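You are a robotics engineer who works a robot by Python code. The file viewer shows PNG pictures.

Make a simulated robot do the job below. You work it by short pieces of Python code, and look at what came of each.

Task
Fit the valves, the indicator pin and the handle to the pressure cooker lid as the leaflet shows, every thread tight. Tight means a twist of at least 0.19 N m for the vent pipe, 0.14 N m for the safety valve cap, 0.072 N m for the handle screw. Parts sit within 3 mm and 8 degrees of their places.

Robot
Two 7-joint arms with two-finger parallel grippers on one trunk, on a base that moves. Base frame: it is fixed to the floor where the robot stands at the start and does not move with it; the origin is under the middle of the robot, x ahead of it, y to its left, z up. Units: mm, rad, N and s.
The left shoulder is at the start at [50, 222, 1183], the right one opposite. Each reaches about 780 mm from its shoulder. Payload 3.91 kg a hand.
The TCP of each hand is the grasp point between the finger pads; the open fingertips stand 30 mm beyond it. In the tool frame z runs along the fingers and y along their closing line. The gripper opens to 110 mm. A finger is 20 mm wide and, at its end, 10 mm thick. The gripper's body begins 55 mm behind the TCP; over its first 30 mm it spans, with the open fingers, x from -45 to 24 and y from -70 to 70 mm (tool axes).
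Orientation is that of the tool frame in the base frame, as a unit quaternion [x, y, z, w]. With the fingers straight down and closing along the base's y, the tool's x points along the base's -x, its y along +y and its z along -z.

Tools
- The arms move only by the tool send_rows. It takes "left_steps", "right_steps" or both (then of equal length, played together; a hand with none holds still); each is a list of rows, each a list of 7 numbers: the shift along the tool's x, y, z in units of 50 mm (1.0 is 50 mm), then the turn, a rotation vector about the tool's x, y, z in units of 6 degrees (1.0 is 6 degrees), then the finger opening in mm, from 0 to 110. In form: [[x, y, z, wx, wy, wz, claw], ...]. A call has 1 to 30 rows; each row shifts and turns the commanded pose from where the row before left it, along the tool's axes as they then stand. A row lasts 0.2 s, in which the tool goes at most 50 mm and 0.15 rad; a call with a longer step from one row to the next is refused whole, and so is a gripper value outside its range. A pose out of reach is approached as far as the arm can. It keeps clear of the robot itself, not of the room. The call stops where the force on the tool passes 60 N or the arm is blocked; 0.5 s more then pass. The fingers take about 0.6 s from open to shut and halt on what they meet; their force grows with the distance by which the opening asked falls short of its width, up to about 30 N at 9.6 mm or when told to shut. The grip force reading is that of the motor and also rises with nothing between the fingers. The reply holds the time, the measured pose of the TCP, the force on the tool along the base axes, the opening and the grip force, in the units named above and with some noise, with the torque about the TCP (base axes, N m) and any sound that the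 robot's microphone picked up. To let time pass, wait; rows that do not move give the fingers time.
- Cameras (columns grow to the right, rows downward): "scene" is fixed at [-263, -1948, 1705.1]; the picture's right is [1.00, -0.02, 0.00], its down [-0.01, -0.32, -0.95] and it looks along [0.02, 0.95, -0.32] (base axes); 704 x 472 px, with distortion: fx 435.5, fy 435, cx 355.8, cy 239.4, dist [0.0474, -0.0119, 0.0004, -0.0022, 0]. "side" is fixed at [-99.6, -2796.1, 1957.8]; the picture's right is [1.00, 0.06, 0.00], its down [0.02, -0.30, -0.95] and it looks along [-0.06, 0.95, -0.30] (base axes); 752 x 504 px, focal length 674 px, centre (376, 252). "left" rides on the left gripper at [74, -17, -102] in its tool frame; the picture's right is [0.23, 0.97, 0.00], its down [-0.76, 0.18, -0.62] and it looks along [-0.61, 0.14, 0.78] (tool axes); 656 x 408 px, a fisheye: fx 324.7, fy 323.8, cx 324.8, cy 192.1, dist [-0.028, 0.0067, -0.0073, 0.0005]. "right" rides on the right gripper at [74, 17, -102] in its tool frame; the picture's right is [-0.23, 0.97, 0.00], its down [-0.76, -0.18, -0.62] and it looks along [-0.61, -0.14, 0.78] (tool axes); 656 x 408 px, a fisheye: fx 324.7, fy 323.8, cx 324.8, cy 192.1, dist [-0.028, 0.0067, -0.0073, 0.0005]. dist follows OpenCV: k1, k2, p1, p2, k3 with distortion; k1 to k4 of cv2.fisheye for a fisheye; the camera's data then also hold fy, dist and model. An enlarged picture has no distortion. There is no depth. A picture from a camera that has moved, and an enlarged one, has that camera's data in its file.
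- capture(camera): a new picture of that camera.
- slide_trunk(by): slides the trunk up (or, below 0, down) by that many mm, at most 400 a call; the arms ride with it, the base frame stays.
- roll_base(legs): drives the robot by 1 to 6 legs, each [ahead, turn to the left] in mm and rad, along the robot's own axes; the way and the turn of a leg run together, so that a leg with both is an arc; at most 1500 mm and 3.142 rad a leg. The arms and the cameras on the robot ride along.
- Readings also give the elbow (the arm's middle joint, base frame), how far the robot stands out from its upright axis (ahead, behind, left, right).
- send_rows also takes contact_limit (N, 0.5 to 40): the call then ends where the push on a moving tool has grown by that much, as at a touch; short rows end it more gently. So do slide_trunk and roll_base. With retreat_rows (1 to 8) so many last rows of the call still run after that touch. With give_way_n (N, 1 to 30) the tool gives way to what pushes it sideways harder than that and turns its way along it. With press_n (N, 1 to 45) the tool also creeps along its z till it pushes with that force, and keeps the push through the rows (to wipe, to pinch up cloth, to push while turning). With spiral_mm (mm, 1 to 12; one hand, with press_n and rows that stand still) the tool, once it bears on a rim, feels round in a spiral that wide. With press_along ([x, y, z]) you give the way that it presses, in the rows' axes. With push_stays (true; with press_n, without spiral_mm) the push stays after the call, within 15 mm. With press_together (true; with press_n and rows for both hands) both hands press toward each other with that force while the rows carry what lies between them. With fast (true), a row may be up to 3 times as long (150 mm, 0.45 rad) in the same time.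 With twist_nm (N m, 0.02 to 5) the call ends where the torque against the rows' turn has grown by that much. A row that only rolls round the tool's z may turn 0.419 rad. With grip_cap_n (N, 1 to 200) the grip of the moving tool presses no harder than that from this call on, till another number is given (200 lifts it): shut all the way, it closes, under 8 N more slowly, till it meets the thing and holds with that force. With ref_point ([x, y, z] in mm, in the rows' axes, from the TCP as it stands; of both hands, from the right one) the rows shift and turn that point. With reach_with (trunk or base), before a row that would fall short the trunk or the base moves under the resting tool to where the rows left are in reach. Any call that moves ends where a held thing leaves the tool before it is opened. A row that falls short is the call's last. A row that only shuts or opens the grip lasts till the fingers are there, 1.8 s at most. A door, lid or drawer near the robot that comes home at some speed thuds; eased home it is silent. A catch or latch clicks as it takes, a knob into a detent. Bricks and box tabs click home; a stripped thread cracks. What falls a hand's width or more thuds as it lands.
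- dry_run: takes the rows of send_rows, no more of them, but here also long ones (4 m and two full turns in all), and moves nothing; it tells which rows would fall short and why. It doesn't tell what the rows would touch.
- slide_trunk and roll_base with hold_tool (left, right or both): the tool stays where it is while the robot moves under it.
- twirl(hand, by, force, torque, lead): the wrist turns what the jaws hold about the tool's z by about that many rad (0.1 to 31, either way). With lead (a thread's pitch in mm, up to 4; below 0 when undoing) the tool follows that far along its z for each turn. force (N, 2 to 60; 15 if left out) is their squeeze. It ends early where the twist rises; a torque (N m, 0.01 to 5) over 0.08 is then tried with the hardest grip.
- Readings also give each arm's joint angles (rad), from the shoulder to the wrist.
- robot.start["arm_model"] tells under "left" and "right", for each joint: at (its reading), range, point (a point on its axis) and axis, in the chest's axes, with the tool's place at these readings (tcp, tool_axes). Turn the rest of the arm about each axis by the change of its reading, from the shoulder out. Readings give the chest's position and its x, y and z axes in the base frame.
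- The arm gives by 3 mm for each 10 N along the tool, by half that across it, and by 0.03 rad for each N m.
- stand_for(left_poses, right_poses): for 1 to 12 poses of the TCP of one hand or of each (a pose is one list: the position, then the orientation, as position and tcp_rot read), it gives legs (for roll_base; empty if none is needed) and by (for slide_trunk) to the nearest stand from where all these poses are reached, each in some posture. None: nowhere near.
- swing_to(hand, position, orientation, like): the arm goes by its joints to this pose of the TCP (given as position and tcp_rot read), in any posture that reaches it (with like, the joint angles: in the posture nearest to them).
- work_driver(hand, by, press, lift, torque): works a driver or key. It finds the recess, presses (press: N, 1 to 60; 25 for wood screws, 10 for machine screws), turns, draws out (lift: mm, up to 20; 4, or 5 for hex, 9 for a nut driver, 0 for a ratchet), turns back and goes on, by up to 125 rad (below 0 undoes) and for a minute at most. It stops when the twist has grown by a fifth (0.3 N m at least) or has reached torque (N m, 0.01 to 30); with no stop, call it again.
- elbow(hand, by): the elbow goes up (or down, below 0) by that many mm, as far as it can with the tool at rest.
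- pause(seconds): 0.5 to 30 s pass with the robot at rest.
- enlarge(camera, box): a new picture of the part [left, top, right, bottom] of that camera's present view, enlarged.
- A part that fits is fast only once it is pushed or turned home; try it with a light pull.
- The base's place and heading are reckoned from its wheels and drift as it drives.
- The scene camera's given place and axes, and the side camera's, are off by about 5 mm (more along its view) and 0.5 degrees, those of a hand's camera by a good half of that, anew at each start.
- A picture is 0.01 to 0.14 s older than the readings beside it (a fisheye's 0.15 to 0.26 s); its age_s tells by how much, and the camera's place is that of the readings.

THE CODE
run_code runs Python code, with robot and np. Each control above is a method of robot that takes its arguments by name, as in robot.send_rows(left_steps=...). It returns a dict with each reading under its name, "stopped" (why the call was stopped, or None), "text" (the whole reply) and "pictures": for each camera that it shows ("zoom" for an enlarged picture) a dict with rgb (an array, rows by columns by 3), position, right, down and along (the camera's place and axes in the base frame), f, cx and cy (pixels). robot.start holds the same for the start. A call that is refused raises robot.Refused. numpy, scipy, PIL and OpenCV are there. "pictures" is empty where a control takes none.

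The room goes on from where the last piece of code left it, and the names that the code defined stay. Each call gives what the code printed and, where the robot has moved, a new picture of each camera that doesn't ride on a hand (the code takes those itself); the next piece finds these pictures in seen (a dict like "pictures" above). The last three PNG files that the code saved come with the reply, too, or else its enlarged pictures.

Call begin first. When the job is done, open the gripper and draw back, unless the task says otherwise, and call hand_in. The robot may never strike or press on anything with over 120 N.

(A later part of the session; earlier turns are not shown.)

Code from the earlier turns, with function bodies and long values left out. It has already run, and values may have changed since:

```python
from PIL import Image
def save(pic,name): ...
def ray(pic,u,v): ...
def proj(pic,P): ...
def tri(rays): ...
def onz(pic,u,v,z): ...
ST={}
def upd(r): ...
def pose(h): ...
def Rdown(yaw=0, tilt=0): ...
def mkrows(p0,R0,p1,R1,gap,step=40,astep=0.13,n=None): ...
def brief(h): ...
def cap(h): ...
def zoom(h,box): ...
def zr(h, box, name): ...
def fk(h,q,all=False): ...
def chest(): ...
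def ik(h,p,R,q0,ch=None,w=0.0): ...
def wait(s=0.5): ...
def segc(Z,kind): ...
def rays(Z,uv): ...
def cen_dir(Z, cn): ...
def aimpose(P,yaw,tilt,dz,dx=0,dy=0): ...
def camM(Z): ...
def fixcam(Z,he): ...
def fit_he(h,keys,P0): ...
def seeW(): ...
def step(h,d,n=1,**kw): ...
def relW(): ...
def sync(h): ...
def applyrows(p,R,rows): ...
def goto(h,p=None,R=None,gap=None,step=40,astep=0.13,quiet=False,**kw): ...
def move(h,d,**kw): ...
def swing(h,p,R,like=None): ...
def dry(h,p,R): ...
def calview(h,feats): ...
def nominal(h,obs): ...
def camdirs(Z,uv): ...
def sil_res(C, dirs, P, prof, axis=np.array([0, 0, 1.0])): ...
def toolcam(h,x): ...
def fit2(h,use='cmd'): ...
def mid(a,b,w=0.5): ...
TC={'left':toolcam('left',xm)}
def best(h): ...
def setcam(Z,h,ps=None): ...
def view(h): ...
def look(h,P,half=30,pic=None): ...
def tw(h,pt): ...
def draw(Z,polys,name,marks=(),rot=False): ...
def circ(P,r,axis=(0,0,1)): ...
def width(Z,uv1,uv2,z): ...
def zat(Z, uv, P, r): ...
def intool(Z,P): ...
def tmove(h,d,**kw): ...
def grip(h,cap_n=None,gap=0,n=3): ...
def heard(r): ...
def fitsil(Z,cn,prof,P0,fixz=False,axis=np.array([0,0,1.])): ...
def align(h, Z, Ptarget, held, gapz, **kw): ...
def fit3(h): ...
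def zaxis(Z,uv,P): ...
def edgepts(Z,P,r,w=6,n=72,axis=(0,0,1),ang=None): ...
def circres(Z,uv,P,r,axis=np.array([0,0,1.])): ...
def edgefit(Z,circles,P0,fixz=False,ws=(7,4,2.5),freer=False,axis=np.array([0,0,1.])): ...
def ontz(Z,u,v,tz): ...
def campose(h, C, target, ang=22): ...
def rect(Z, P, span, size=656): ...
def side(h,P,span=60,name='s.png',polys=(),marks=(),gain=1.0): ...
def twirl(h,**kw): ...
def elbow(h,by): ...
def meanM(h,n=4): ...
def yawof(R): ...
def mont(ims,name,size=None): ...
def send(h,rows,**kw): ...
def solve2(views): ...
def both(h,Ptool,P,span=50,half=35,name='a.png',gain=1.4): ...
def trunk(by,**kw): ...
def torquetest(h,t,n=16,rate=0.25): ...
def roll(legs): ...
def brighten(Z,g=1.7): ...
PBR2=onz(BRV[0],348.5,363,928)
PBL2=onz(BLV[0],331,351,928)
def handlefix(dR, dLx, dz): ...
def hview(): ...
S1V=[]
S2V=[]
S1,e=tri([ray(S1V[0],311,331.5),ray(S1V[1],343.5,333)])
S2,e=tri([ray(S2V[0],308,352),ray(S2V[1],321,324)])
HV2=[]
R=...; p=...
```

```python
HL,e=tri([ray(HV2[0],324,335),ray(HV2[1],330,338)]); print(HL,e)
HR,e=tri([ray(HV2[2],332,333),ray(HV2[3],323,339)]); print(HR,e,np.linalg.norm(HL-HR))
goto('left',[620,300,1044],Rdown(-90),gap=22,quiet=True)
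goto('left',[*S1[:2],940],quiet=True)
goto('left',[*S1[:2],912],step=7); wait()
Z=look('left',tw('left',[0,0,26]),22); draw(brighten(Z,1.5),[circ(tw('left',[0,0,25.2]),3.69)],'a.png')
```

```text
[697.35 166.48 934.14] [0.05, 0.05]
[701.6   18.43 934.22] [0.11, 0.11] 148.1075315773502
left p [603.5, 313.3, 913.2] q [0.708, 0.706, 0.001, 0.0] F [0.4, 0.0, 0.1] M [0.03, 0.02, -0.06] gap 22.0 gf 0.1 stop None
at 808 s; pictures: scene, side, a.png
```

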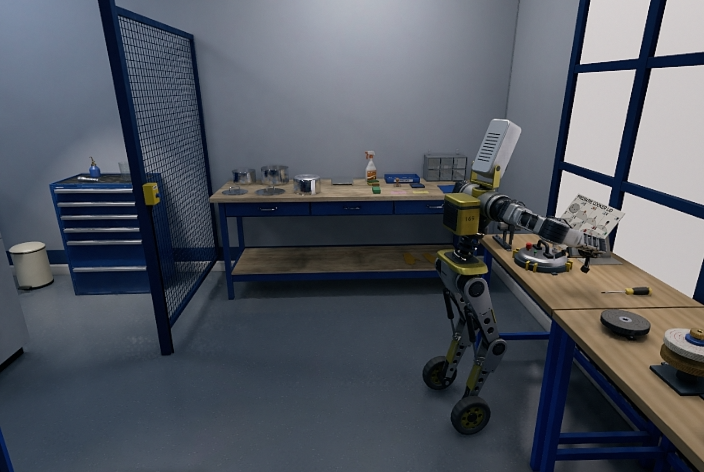

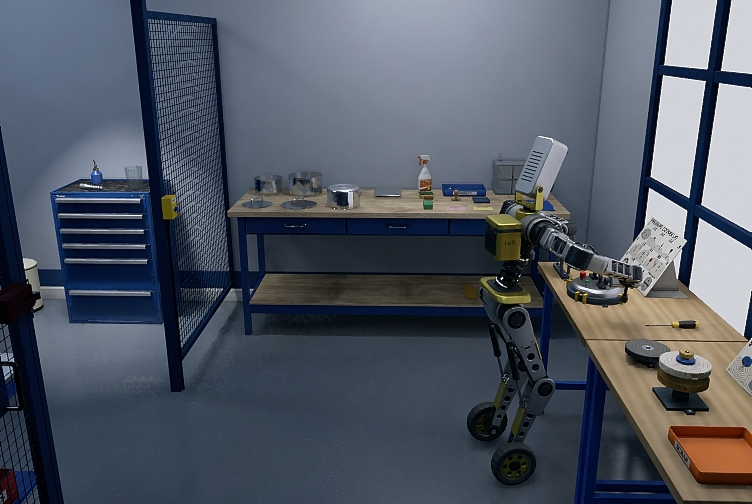

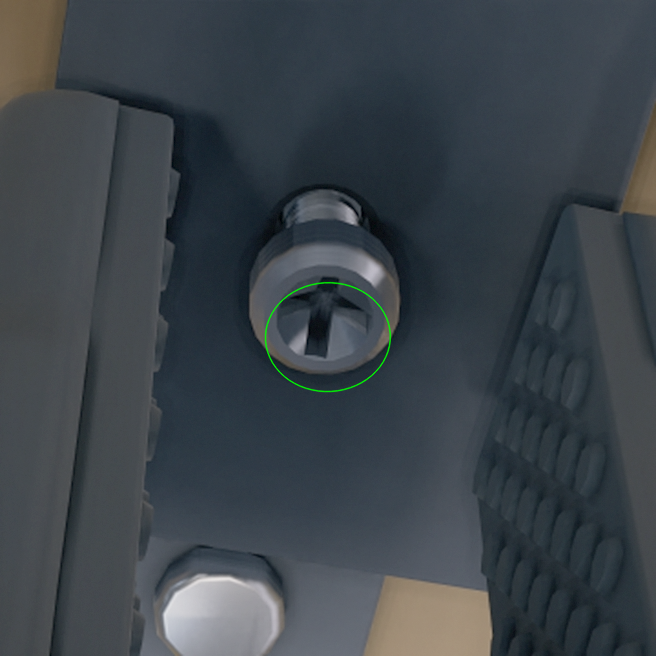

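```python
print([ontz(Z,324,318,t) for t in (25.2,26,27)],[np.linalg.norm(ontz(Z,250,300,t+2)-ontz(Z,400,303,t+2)) for t in (25.2,26,27)])
tmove('left',[0.6,-0.1,1.7],gap=16,quiet=True); wait()
r=grip('left',6); heard(r); grip('left',14)
r=move('left',[0,0,18],step=1.5,contact_limit=8); wait()
Z=look('left',tw('left',[0,0,30]),22); draw(brighten(Z,1.5),[circ(tw('left',[0,0,24.6]),3.69),circ(tw('left',[0,0,41]),2.5)],'b.png')
move('left',[0,0,125],step=20,quiet=True)
goto('left',[*HR[:2],1052],Rdown(-88),step=25,quiet=True)
goto('left',[*HR[:2],934.2+42+10],step=6); wait(); print(ST['left_elbow'],ST['left_joint angles'])
Zs,Z=both('left',[0,0,42],[*HR[:2],944],span=45,half=25,gain=1.6)
```

```text
[array([ 1.23, -0.52, 25.2 ]), array([ 0.78, -0.4 , 26.  ]), array([ 0.22, -0.25, 27.  ])] [np.float64(8.915846568053137), np.float64(8.971547463053302), np.float64(9.041173581803502)]
left p [602.7, 313.6, 910.5] q [0.708, 0.706, 0.001, 0.0] F [0.3, -0.1, -0.4] M [0.05, 0.0, 0.0] gap 8.6 gf 5.3 stop None
  >> left joints allow a turn about the tool's z of: [2.443, -3.491]
left p [602.7, 313.7, 910.5] q [0.708, 0.706, 0.001, 0.0] F [0.2, 0.8, 0.4] M [0.01, -0.01, 0.0] gap 8.0 gf 21.1 stop None
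left p [602.8, 312.6, 927.5] q [0.708, 0.706, 0.001, 0.0] F [0.2, 0.6, 0.1] M [0.03, 0.03, 0.01] gap 8.0 gf 21.3 stop None
left p [702.2, 19.4, 985.5] q [0.695, 0.719, 0.0, 0.001] F [-0.9, -0.1, -0.6] M [0.03, 0.02, -0.02] gap 8.0 gf 21.6 stop None
[619.2, 296.6, 1174.9] [1.531, -0.176, -1.56, 1.435, 1.527, -1.583, -0.175]
at 823 s; pictures: scene, side, b.png, a.png
```

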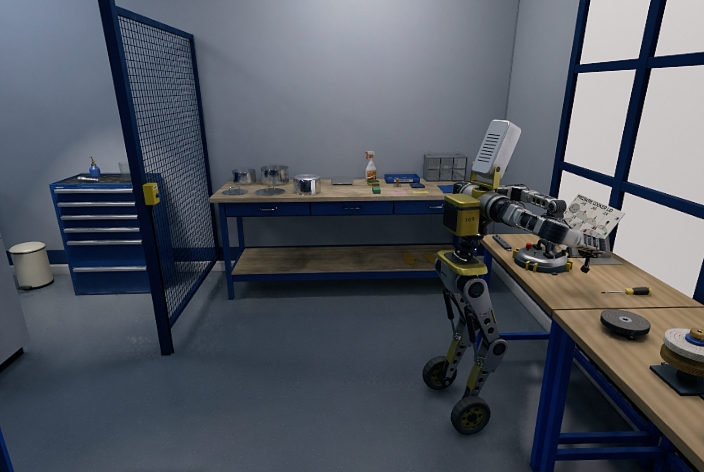

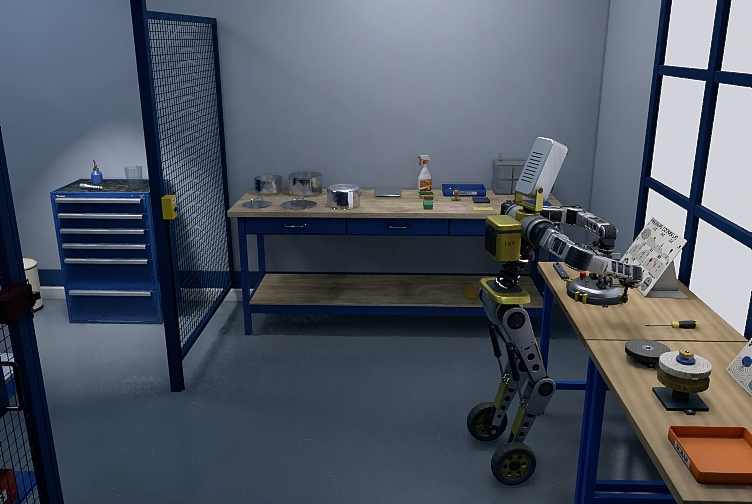

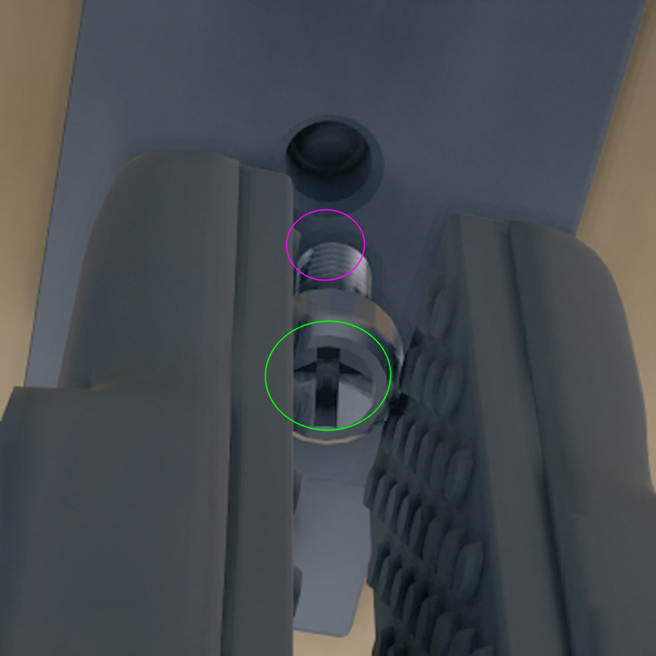

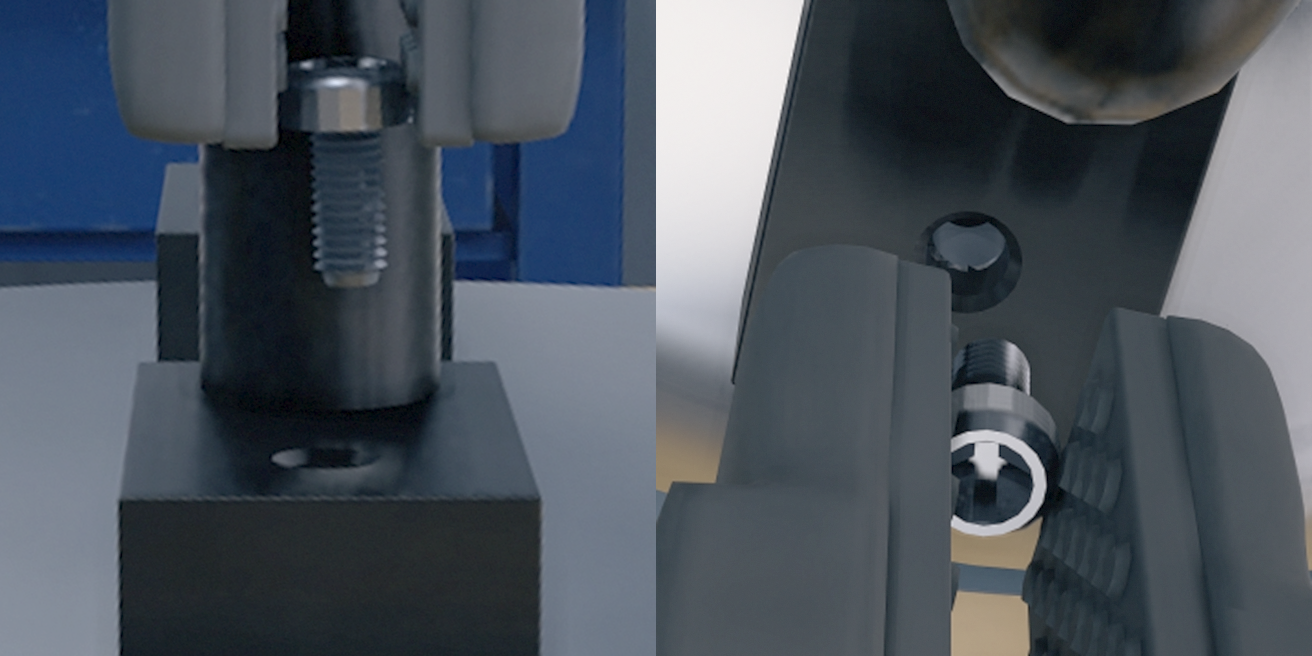

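```python
cd=np.array([TC['left'][0][0],TC['left'][0][1],0]); cd/=np.linalg.norm(cd)
head=ontz(Z,991-656,483,25.2); tipE=ontz(Z,993-656,340,40.0); tip=tipE-2.45*cd; hole=ontz(Z,971-656,262,53.1); print(head,tip,hole,intool(Z,HR))
dt=hole-tip; print(dt, Z['tool'][1].apply(dt))
tmove('left',[dt[0],dt[1],4],quiet=True); tmove('left',[0,0,6],step=2); wait()
Zs,Z=both('left',[0,0,38],[*HR[:2],940],span=40,half=22,gain=1.6)
```

```text
[-1.05  0.6  25.2 ] [-1.71  1.11 40.  ] [-0.58 -0.6  53.1 ] [-0.49 -0.6  51.51]
[ 1.13 -1.71 13.1 ] [ -1.73   1.05 -13.1 ]
left p [700.2, 19.2, 977.1] q [0.695, 0.719, 0.0, 0.002] F [0.3, -0.1, -0.1] M [0.0, 0.01, 0.02] gap 8.0 gf 20.9 stop None
at 825 s; pictures: scene, side, a.png
```

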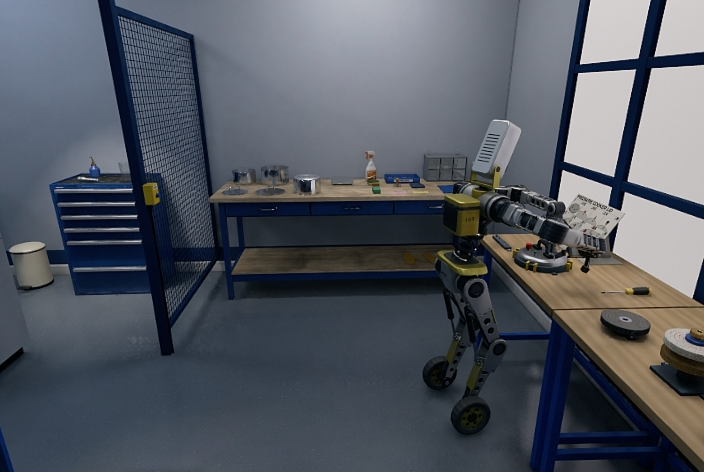

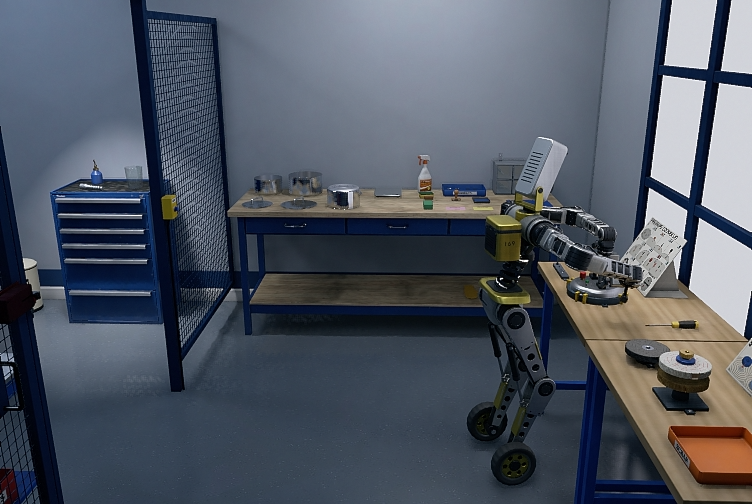

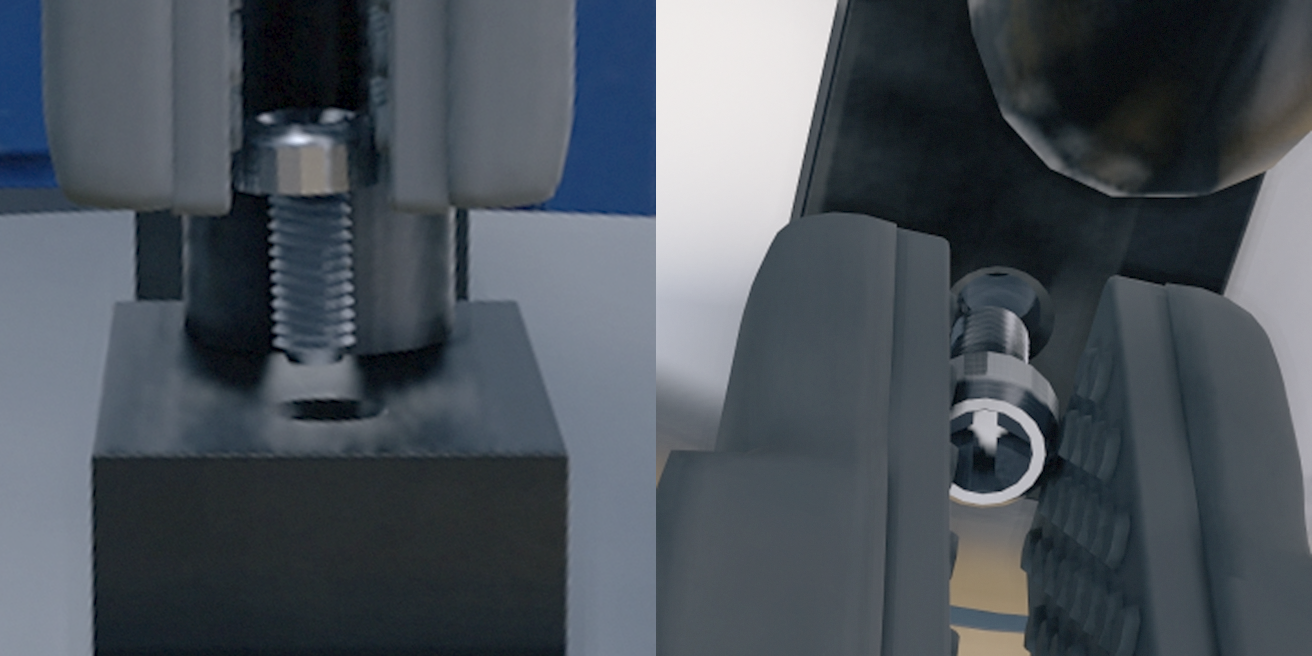

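```python
hole=ontz(Z,1000-656,318,44.0); tip=ontz(Z,993-656,305,40.0)-2.45*cd; dt=hole-tip; print(hole,tip,dt)
tmove('left',[dt[0],0.65,1.5],quiet=True); wait()
Zs=side('right',[*HR[:2],940],span=40,name='b.png',gain=1.6)
r=move('left',[0,0,-12],step=0.6,contact_limit=2.5); wait(); brief('left')
Zs,Z=both('left',[0,0,32],[*HR[:2],940],span=40,half=22,gain=1.6); mont(['b.png','a.png'],'a.png'); Image.new('RGB',(8,8)).save('b.png')
```

```text
[-1.92  1.73 44.  ] [-1.47  1.13 40.  ] [-0.44  0.6   4.  ]
left p [701.7, 19.1, 965.7] q [0.695, 0.719, 0.0, 0.002] F [0.9, -0.6, 0.2] M [0.03, -0.03, -0.03] gap 8.0 gf 21.3 stop stopped in row 16 (left hand): the force on the tool changed by as much as was asked; the commanded pose now lies on the row's line, as far along as the tool got
left p [701.7, 19.0, 965.7] q [0.694, 0.72, 0.002, 0.002] F [0.3, -1.1, 1.5] M [-0.01, -0.02, 0.04] gap 8.0 gf 20.6 stop None
at 830 s; pictures: scene, side, a.png, b.png
```

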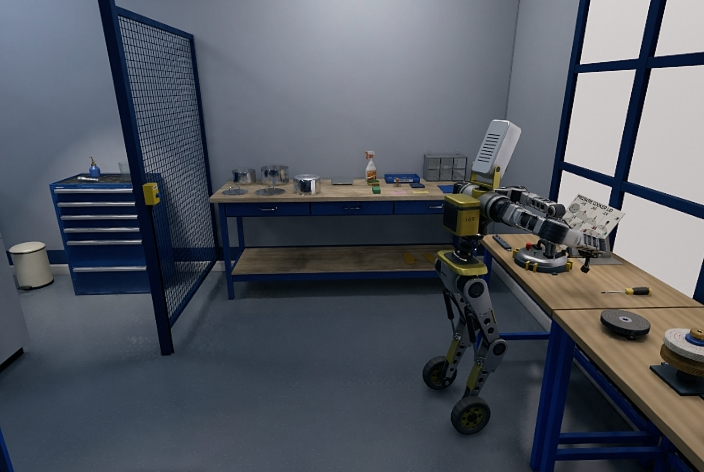

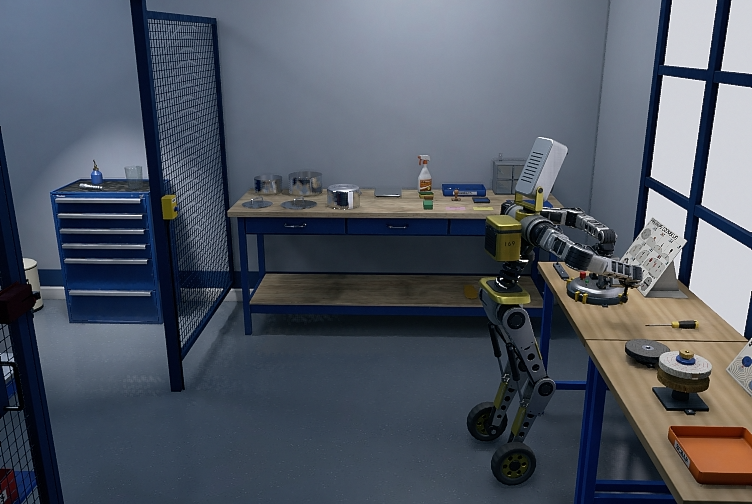

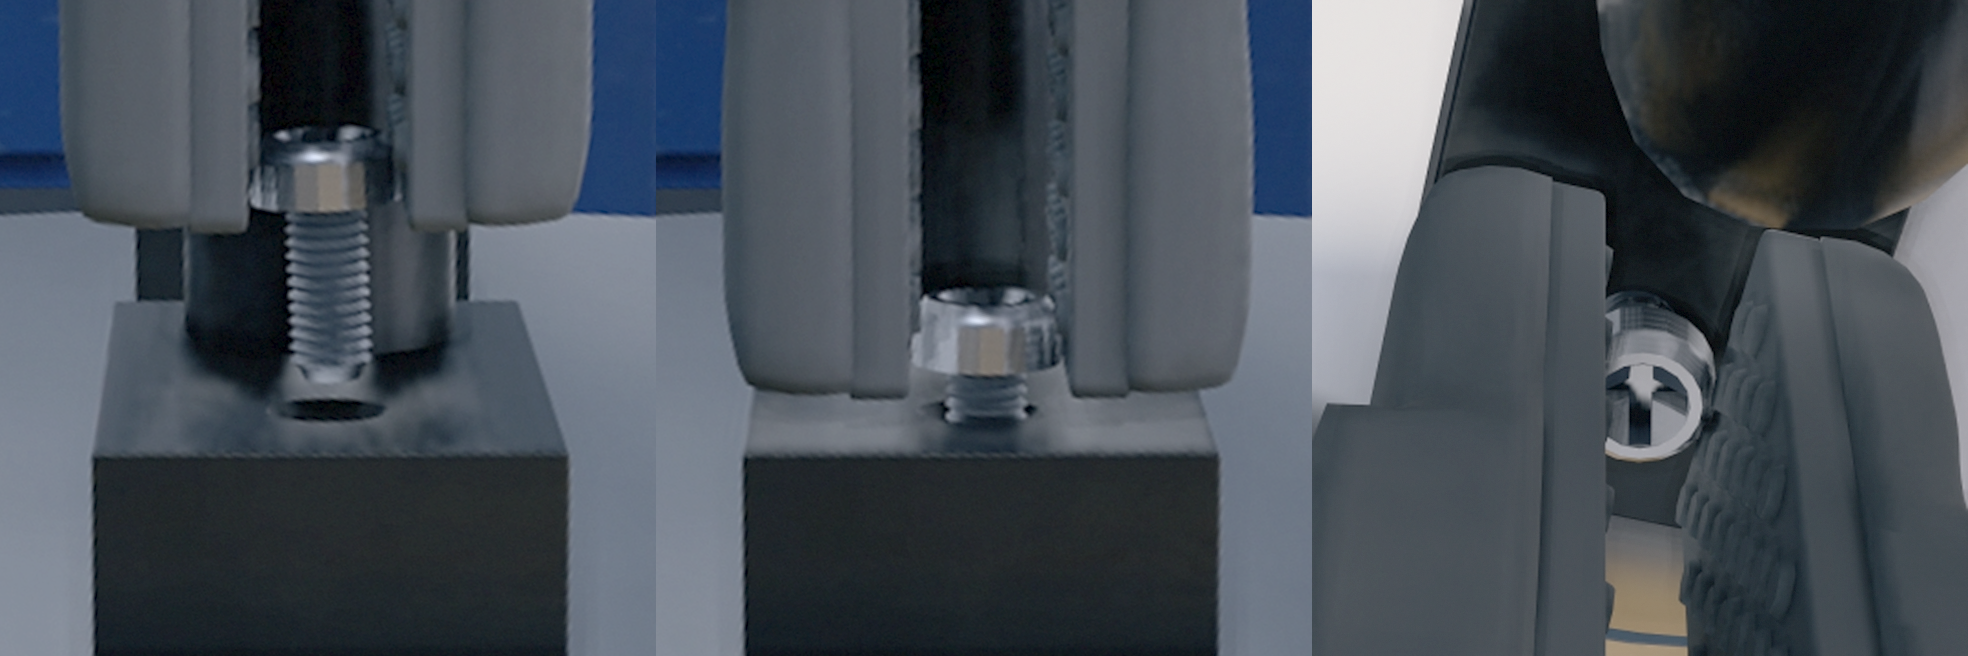

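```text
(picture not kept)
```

```python
grip('left',gap=18); move('left',[0,0,85],step=8,quiet=True); wait()
Zs=side('right',[*HR[:2],940],span=40,name='b.png',gain=1.6)
goto('left',[*S2[:2],1050],Rdown(-90),gap=22,quiet=True)
goto('left',[*S2[:2],940],quiet=True)
goto('left',[*S2[:2],911],step=7); wait()
Z=look('left',tw('left',[0,0,26]),22); draw(brighten(Z,1.5),[circ(tw('left',[0,0,24.8]),3.69)],'a.png'); mont(['b.png','a.png'],'a.png'); Image.new('RGB',(8,8)).save('b.png')
```

```text
left p [701.9, 19.0, 965.6] q [0.694, 0.72, -0.001, -0.003] F [-0.1, -0.2, -0.3] M [0.02, 0.0, 0.01] gap 17.9 gf 0.2 stop None
left p [600.8, 348.8, 910.3] q [0.707, 0.707, 0.001, 0.0] F [-0.4, -0.1, 0.1] M [0.0, 0.0, -0.04] gap 22.1 gf 0.2 stop None
at 840 s; pictures: scene, side, a.png, b.png
```

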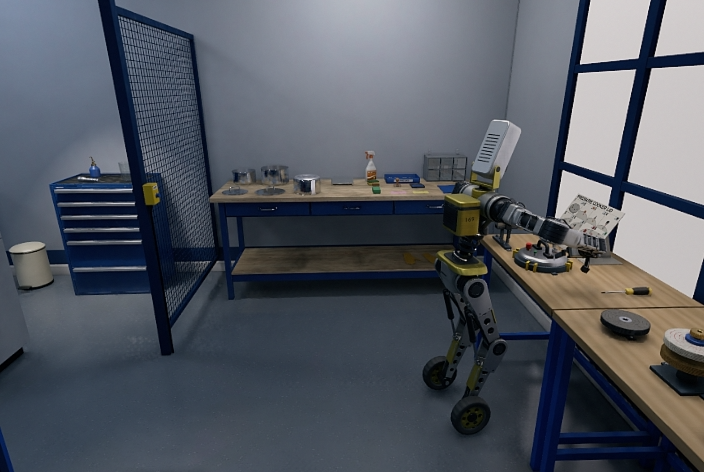

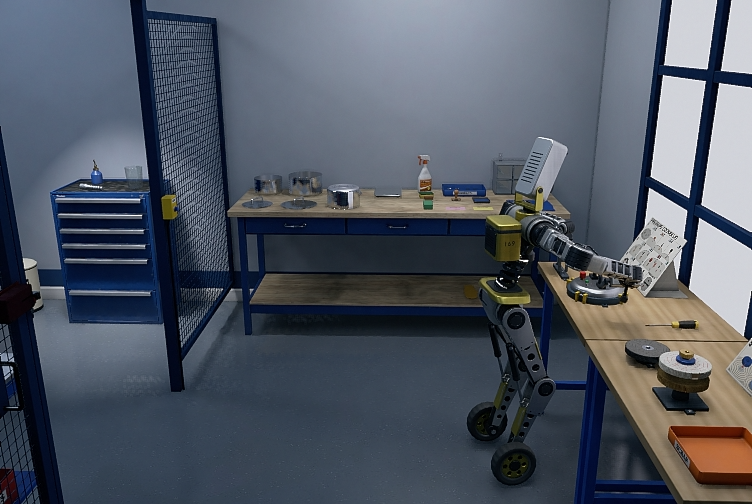

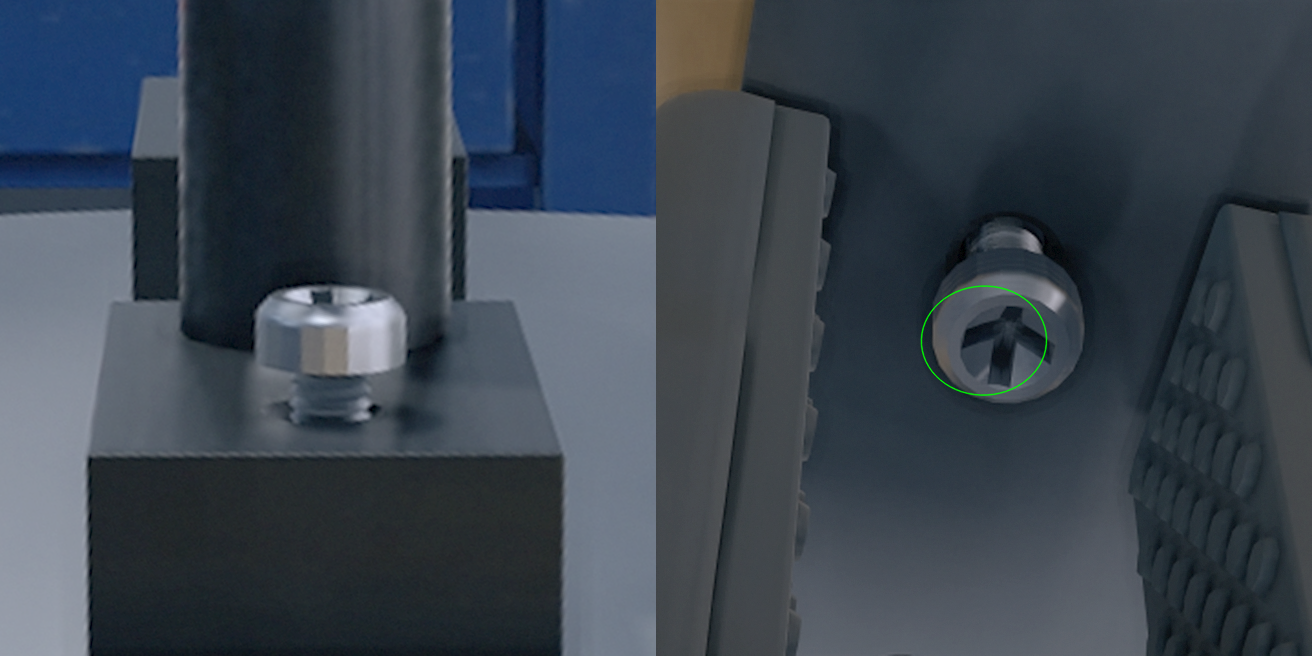

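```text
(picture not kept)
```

```python
c_=ontz(Z,351,346,24.4); print(c_)
tmove('left',[c_[0],c_[1],-0.3],gap=16,quiet=True); wait()
Z=look('left',tw('left',[0,0,26]),22); draw(brighten(Z,1.5),[circ(tw('left',[0,0,24.8]),3.69)],'c.png')
r=grip('left',6); heard(r); grip('left',14)
r=move('left',[0,0,18],step=1.5,contact_limit=8); wait()
move('left',[0,0,110],step=20,quiet=True)
p,R=campose('right',[900,-180,990],[697,166,940]); t=dry('right',p,R); print(p,t)
if 'every' in t: goto('right',p,R); print(ST['right_elbow'],ST['right_joint angles'])
goto('left',[*HL[:2],1040],Rdown(-88),step=25,quiet=True)
goto('left',[*HL[:2],934.2+41+8],step=6); wait(); print(ST['left_elbow'],ST['left_joint angles'])
Zs,Z=both('left',[0,0,42],[*HL[:2],942],span=45,half=25,gain=1.6); mont(['a.png','c.png'],'a.png'); Image.new('RGB',(8,8)).save('c.png')
```

```text
[ 0.23  1.37 24.4 ]
left p [601.6, 348.8, 911.3] q [0.707, 0.707, 0.001, 0.0] F [0.0, -0.1, 0.0] M [-0.04, -0.01, -0.01] gap 8.1 gf 14.7 stop None
  >> left joints allow a turn about the tool's z of: [2.443, -3.665]
left p [601.6, 348.8, 911.3] q [0.707, 0.707, 0.001, 0.0] F [-0.1, 0.2, 1.0] M [0.0, 0.0, -0.05] gap 8.1 gf 15.3 stop None
left p [601.9, 349.1, 929.3] q [0.707, 0.707, 0.001, 0.0] F [0.6, 0.2, 0.0] M [0.02, -0.02, -0.02] gap 8.1 gf 15.1 stop None
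[ 853.78  -64.15 1005.39] every row is in reach
right p [853.6, -64.3, 1004.7] q [0.747, -0.428, -0.442, -0.252] F [0.1, -0.3, 0.0] M [-0.01, 0.01, -0.01] gap 109.8 gf 0.0 stop None
[670.9, -311.7, 1129.2] [1.272, 0.93, -1.368, 1.126, 2.487, -1.602, -1.712]
left p [697.4, 167.6, 982.9] q [0.695, 0.719, 0.001, -0.003] F [-0.2, 0.2, -0.1] M [0.0, -0.02, 0.0] gap 8.1 gf 15.1 stop None
[588.2, 432.4, 1149.6] [1.445, 0.3, -1.482, 1.805, 1.466, -1.655, -0.29]
at 855 s; pictures: scene, side, a.png, c.png
```

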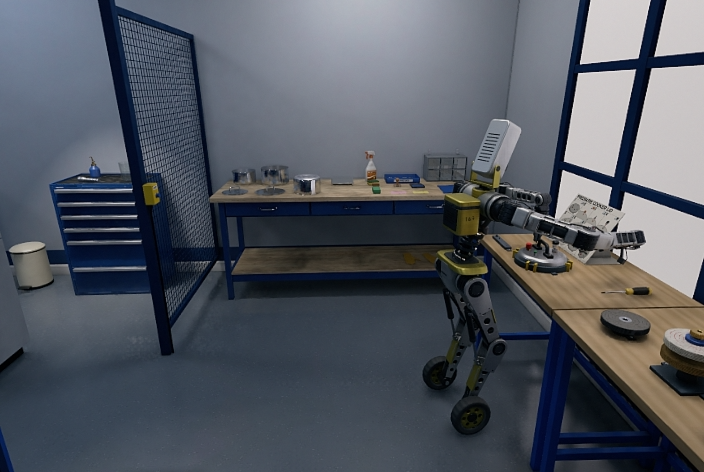

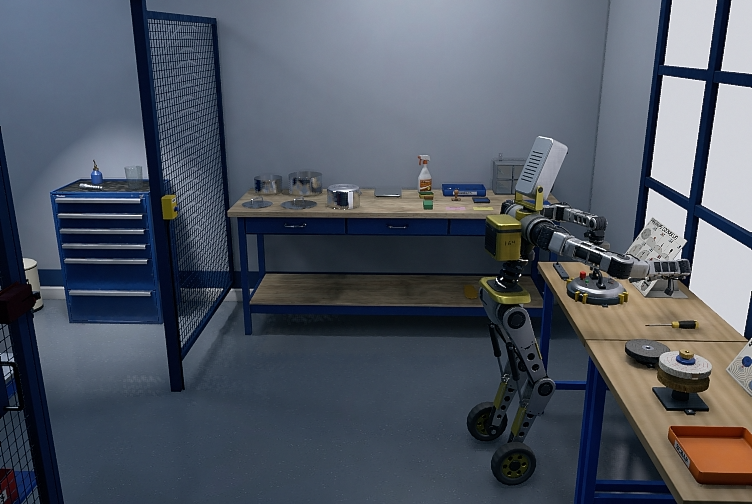

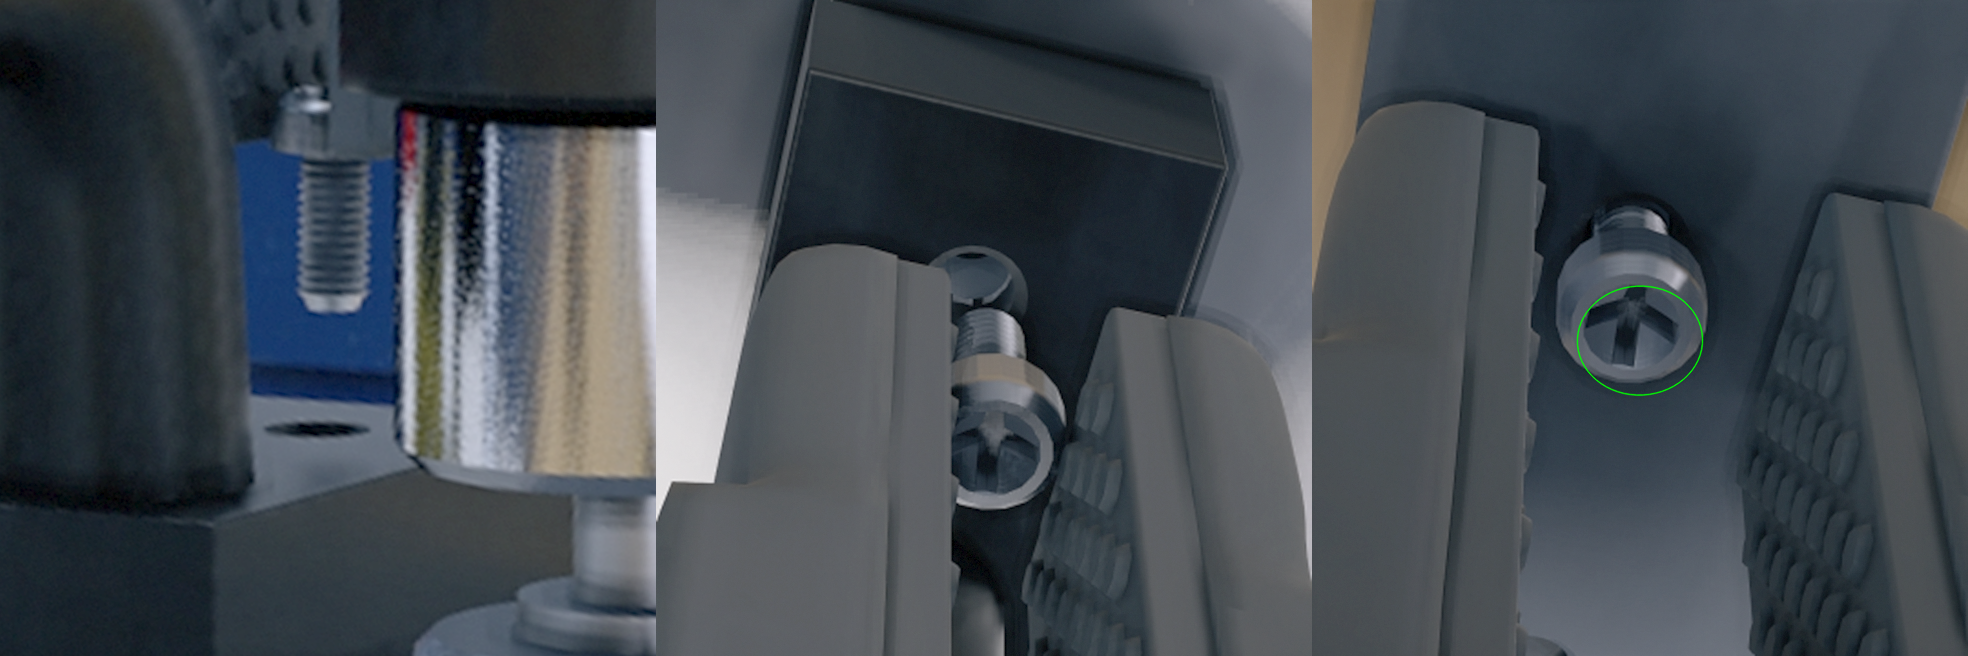

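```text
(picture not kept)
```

```python
hole=ontz(Z,319,294,49.3); tip=ontz(Z,333,310,40.1)-2.45*cd; dt=hole-tip; dw=Z['tool'][1].apply(dt); print(hole,tip,dt,dw,'side check px',dw[:2]@Zs['right'][:2]/45*656)
tmove('left',[dt[0],dt[1],3],quiet=True); tmove('left',[0,0,3.3],step=1.5); wait()
Zs,Z=both('left',[0,0,38],[*HL[:2],940],span=40,half=22,gain=1.6)
```

```text
[-1.   -0.24 49.3 ] [ 0.21  0.36 40.1 ] [-1.21 -0.6   9.2 ] [-0.57 -1.2  -9.2 ] side check px -15.982624024833273
left p [697.8, 164.9, 977.7] q [0.695, 0.719, 0.001, -0.003] F [0.0, -0.4, -0.5] M [-0.01, 0.02, 0.01] gap 8.1 gf 15.3 stop None
at 857 s; pictures: scene, side, a.png
```

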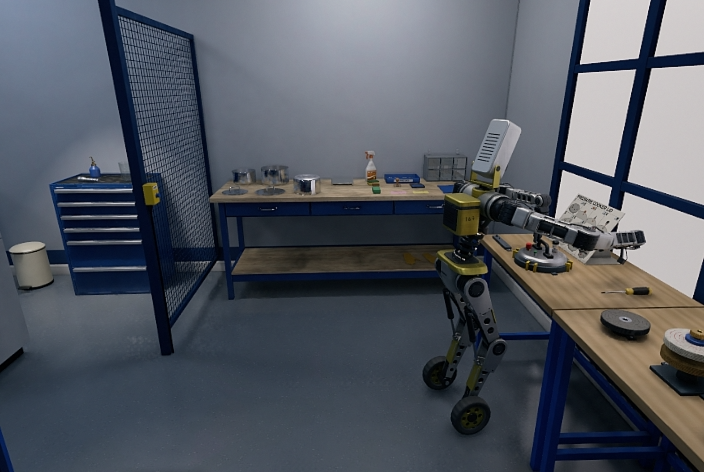

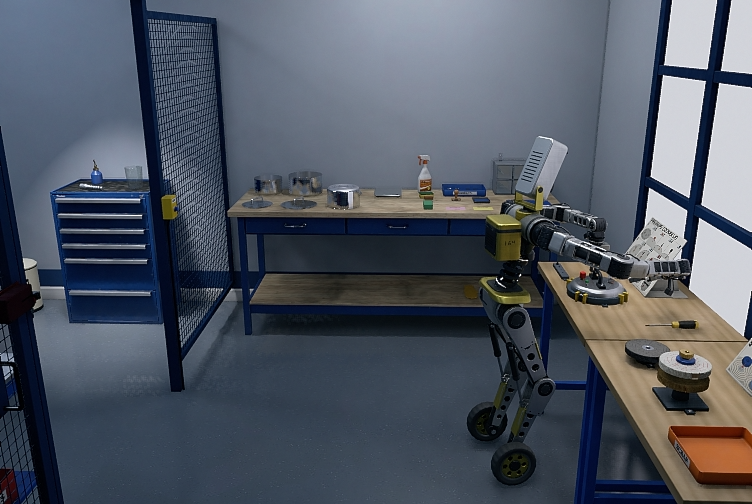

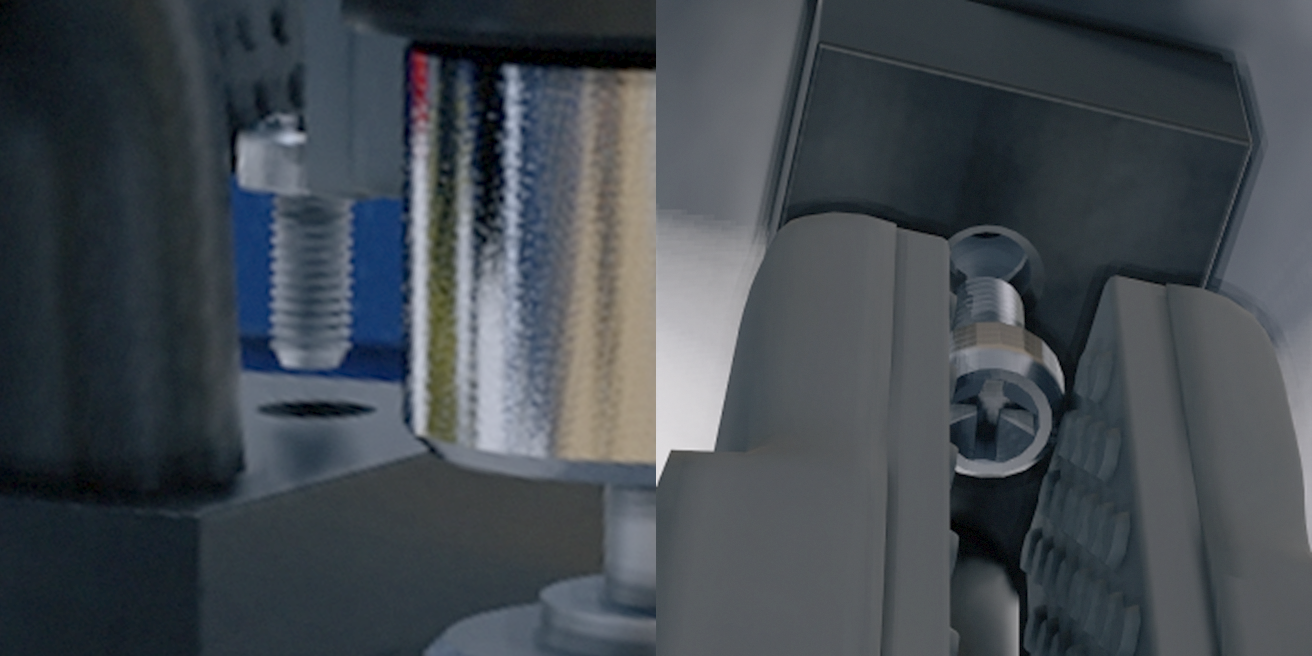

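```python
hole=ontz(Z,989-656,276,43.7); tip=ontz(Z,988-656,277,40.1)-2.45*cd; dt=hole-tip; dw=Z['tool'][1].apply(dt); print(dt,dw,'side check px',dw[:2]@Zs['right'][:2]/40*656)
tmove('left',[dt[0]*0.8,dt[1]*0.8,1.3],quiet=True)
r=move('left',[0,0,-12],step=0.6,contact_limit=2.5); wait(); brief('left')
Zs,Z=both('left',[0,0,32],[*HL[:2],940],span=40,half=22,gain=1.6)
```

```text
[ 0.69 -0.11  3.6 ] [-0.14  0.7  -3.6 ] side check px 3.8025664769590075
left p [696.4, 165.5, 967.1] q [0.695, 0.719, 0.001, -0.003] F [-0.9, -0.2, -1.1] M [0.0, 0.02, 0.03] gap 7.8 gf 14.9 stop stopped in row 16 (left hand): the force on the tool changed by as much as was asked; the commanded pose now lies on the row's line, as far along as the tool got
left p [696.4, 165.5, 967.1] q [0.695, 0.719, 0.001, -0.003] F [-2.6, -0.7, -0.6] M [0.03, 0.02, -0.01] gap 7.8 gf 14.6 stop None
at 861 s; pictures: scene, side, a.png
```

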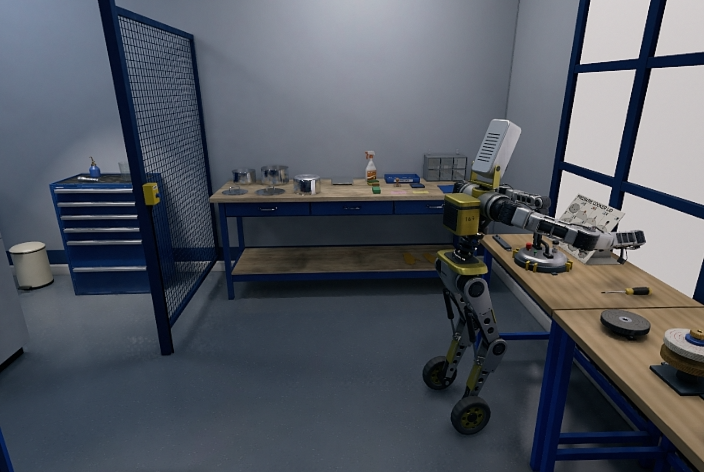

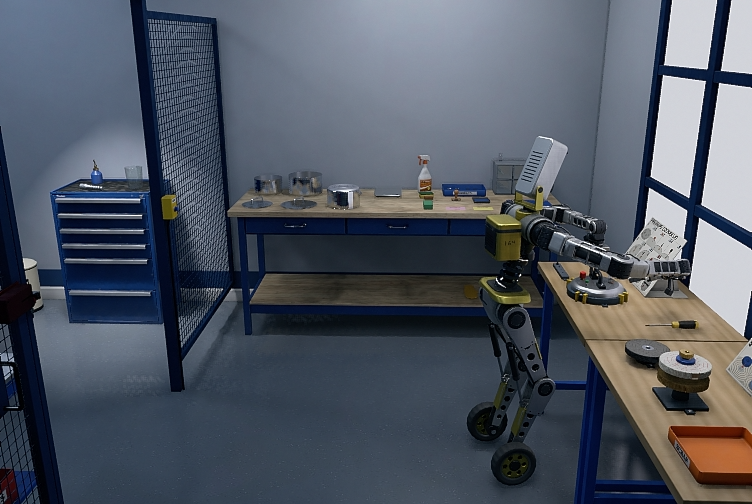

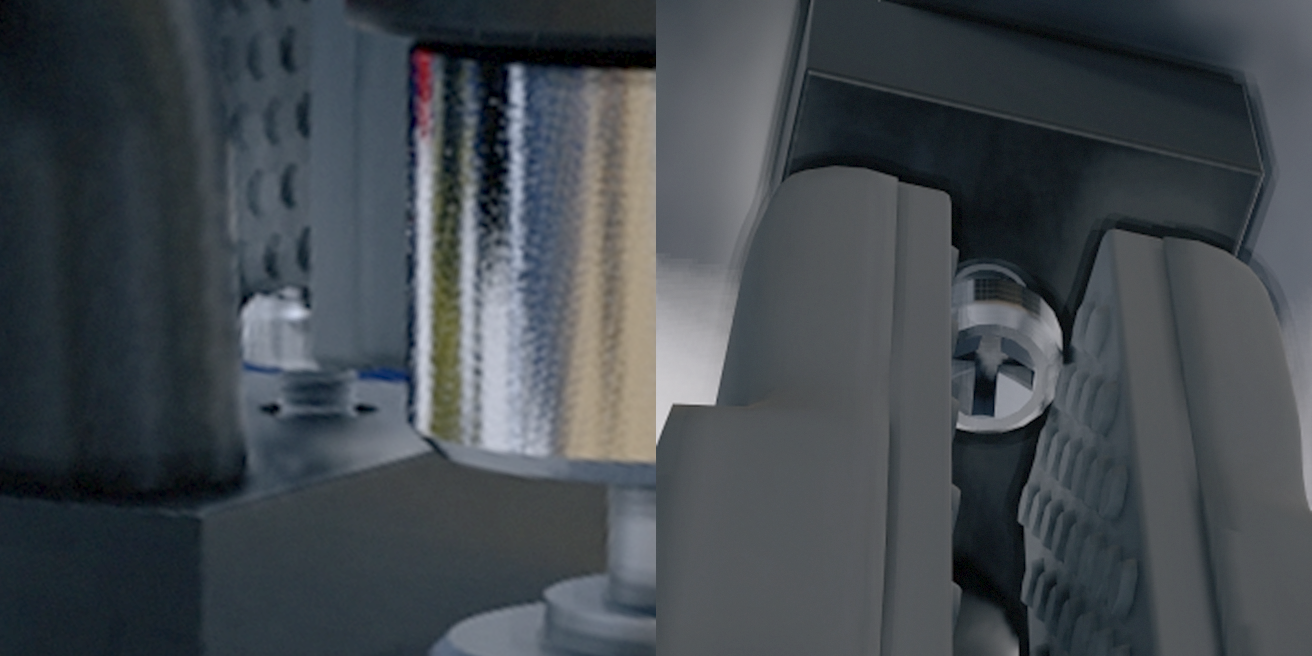

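```python
grip('left',gap=18); move('left',[0,0,90],step=8,quiet=True); wait()
Zs=side('right',[*HL[:2],940],span=40,name='c.png',gain=1.6)
goto('left',[680,300,1100],Rdown(-60),gap=110,quiet=True)
goto('right',[900,-200,1020],Rdown(90,20),quiet=True)
goto('right',[930,-265,1000],Rdown(90,0)); wait(); print(ST['right_elbow'],ST['right_joint angles'])
D1=view('right'); save(D1,'a.png')
DZ1=[look('right',[825,-256,865],35),look('right',[925,-258,875],45),look('right',[1005,-260,878],45)]
mont(DZ1,'b.png')
```

```text
left p [696.5, 165.5, 967.1] q [0.695, 0.719, 0.001, -0.003] F [0.4, 0.0, 0.1] M [-0.01, -0.02, 0.06] gap 18.1 gf 0.1 stop None
right p [927.5, -266.1, 999.8] q [-0.705, 0.709, 0.001, 0.001] F [-0.7, -0.7, 0.4] M [0.0, 0.02, 0.04] gap 109.8 gf 0.0 stop None
[647.2, -345.5, 1186.4] [1.55, 1.077, -1.525, 1.166, 1.55, -1.592, -1.229]
at 870 s; pictures: scene, side, c.png, a.png, b.png
```

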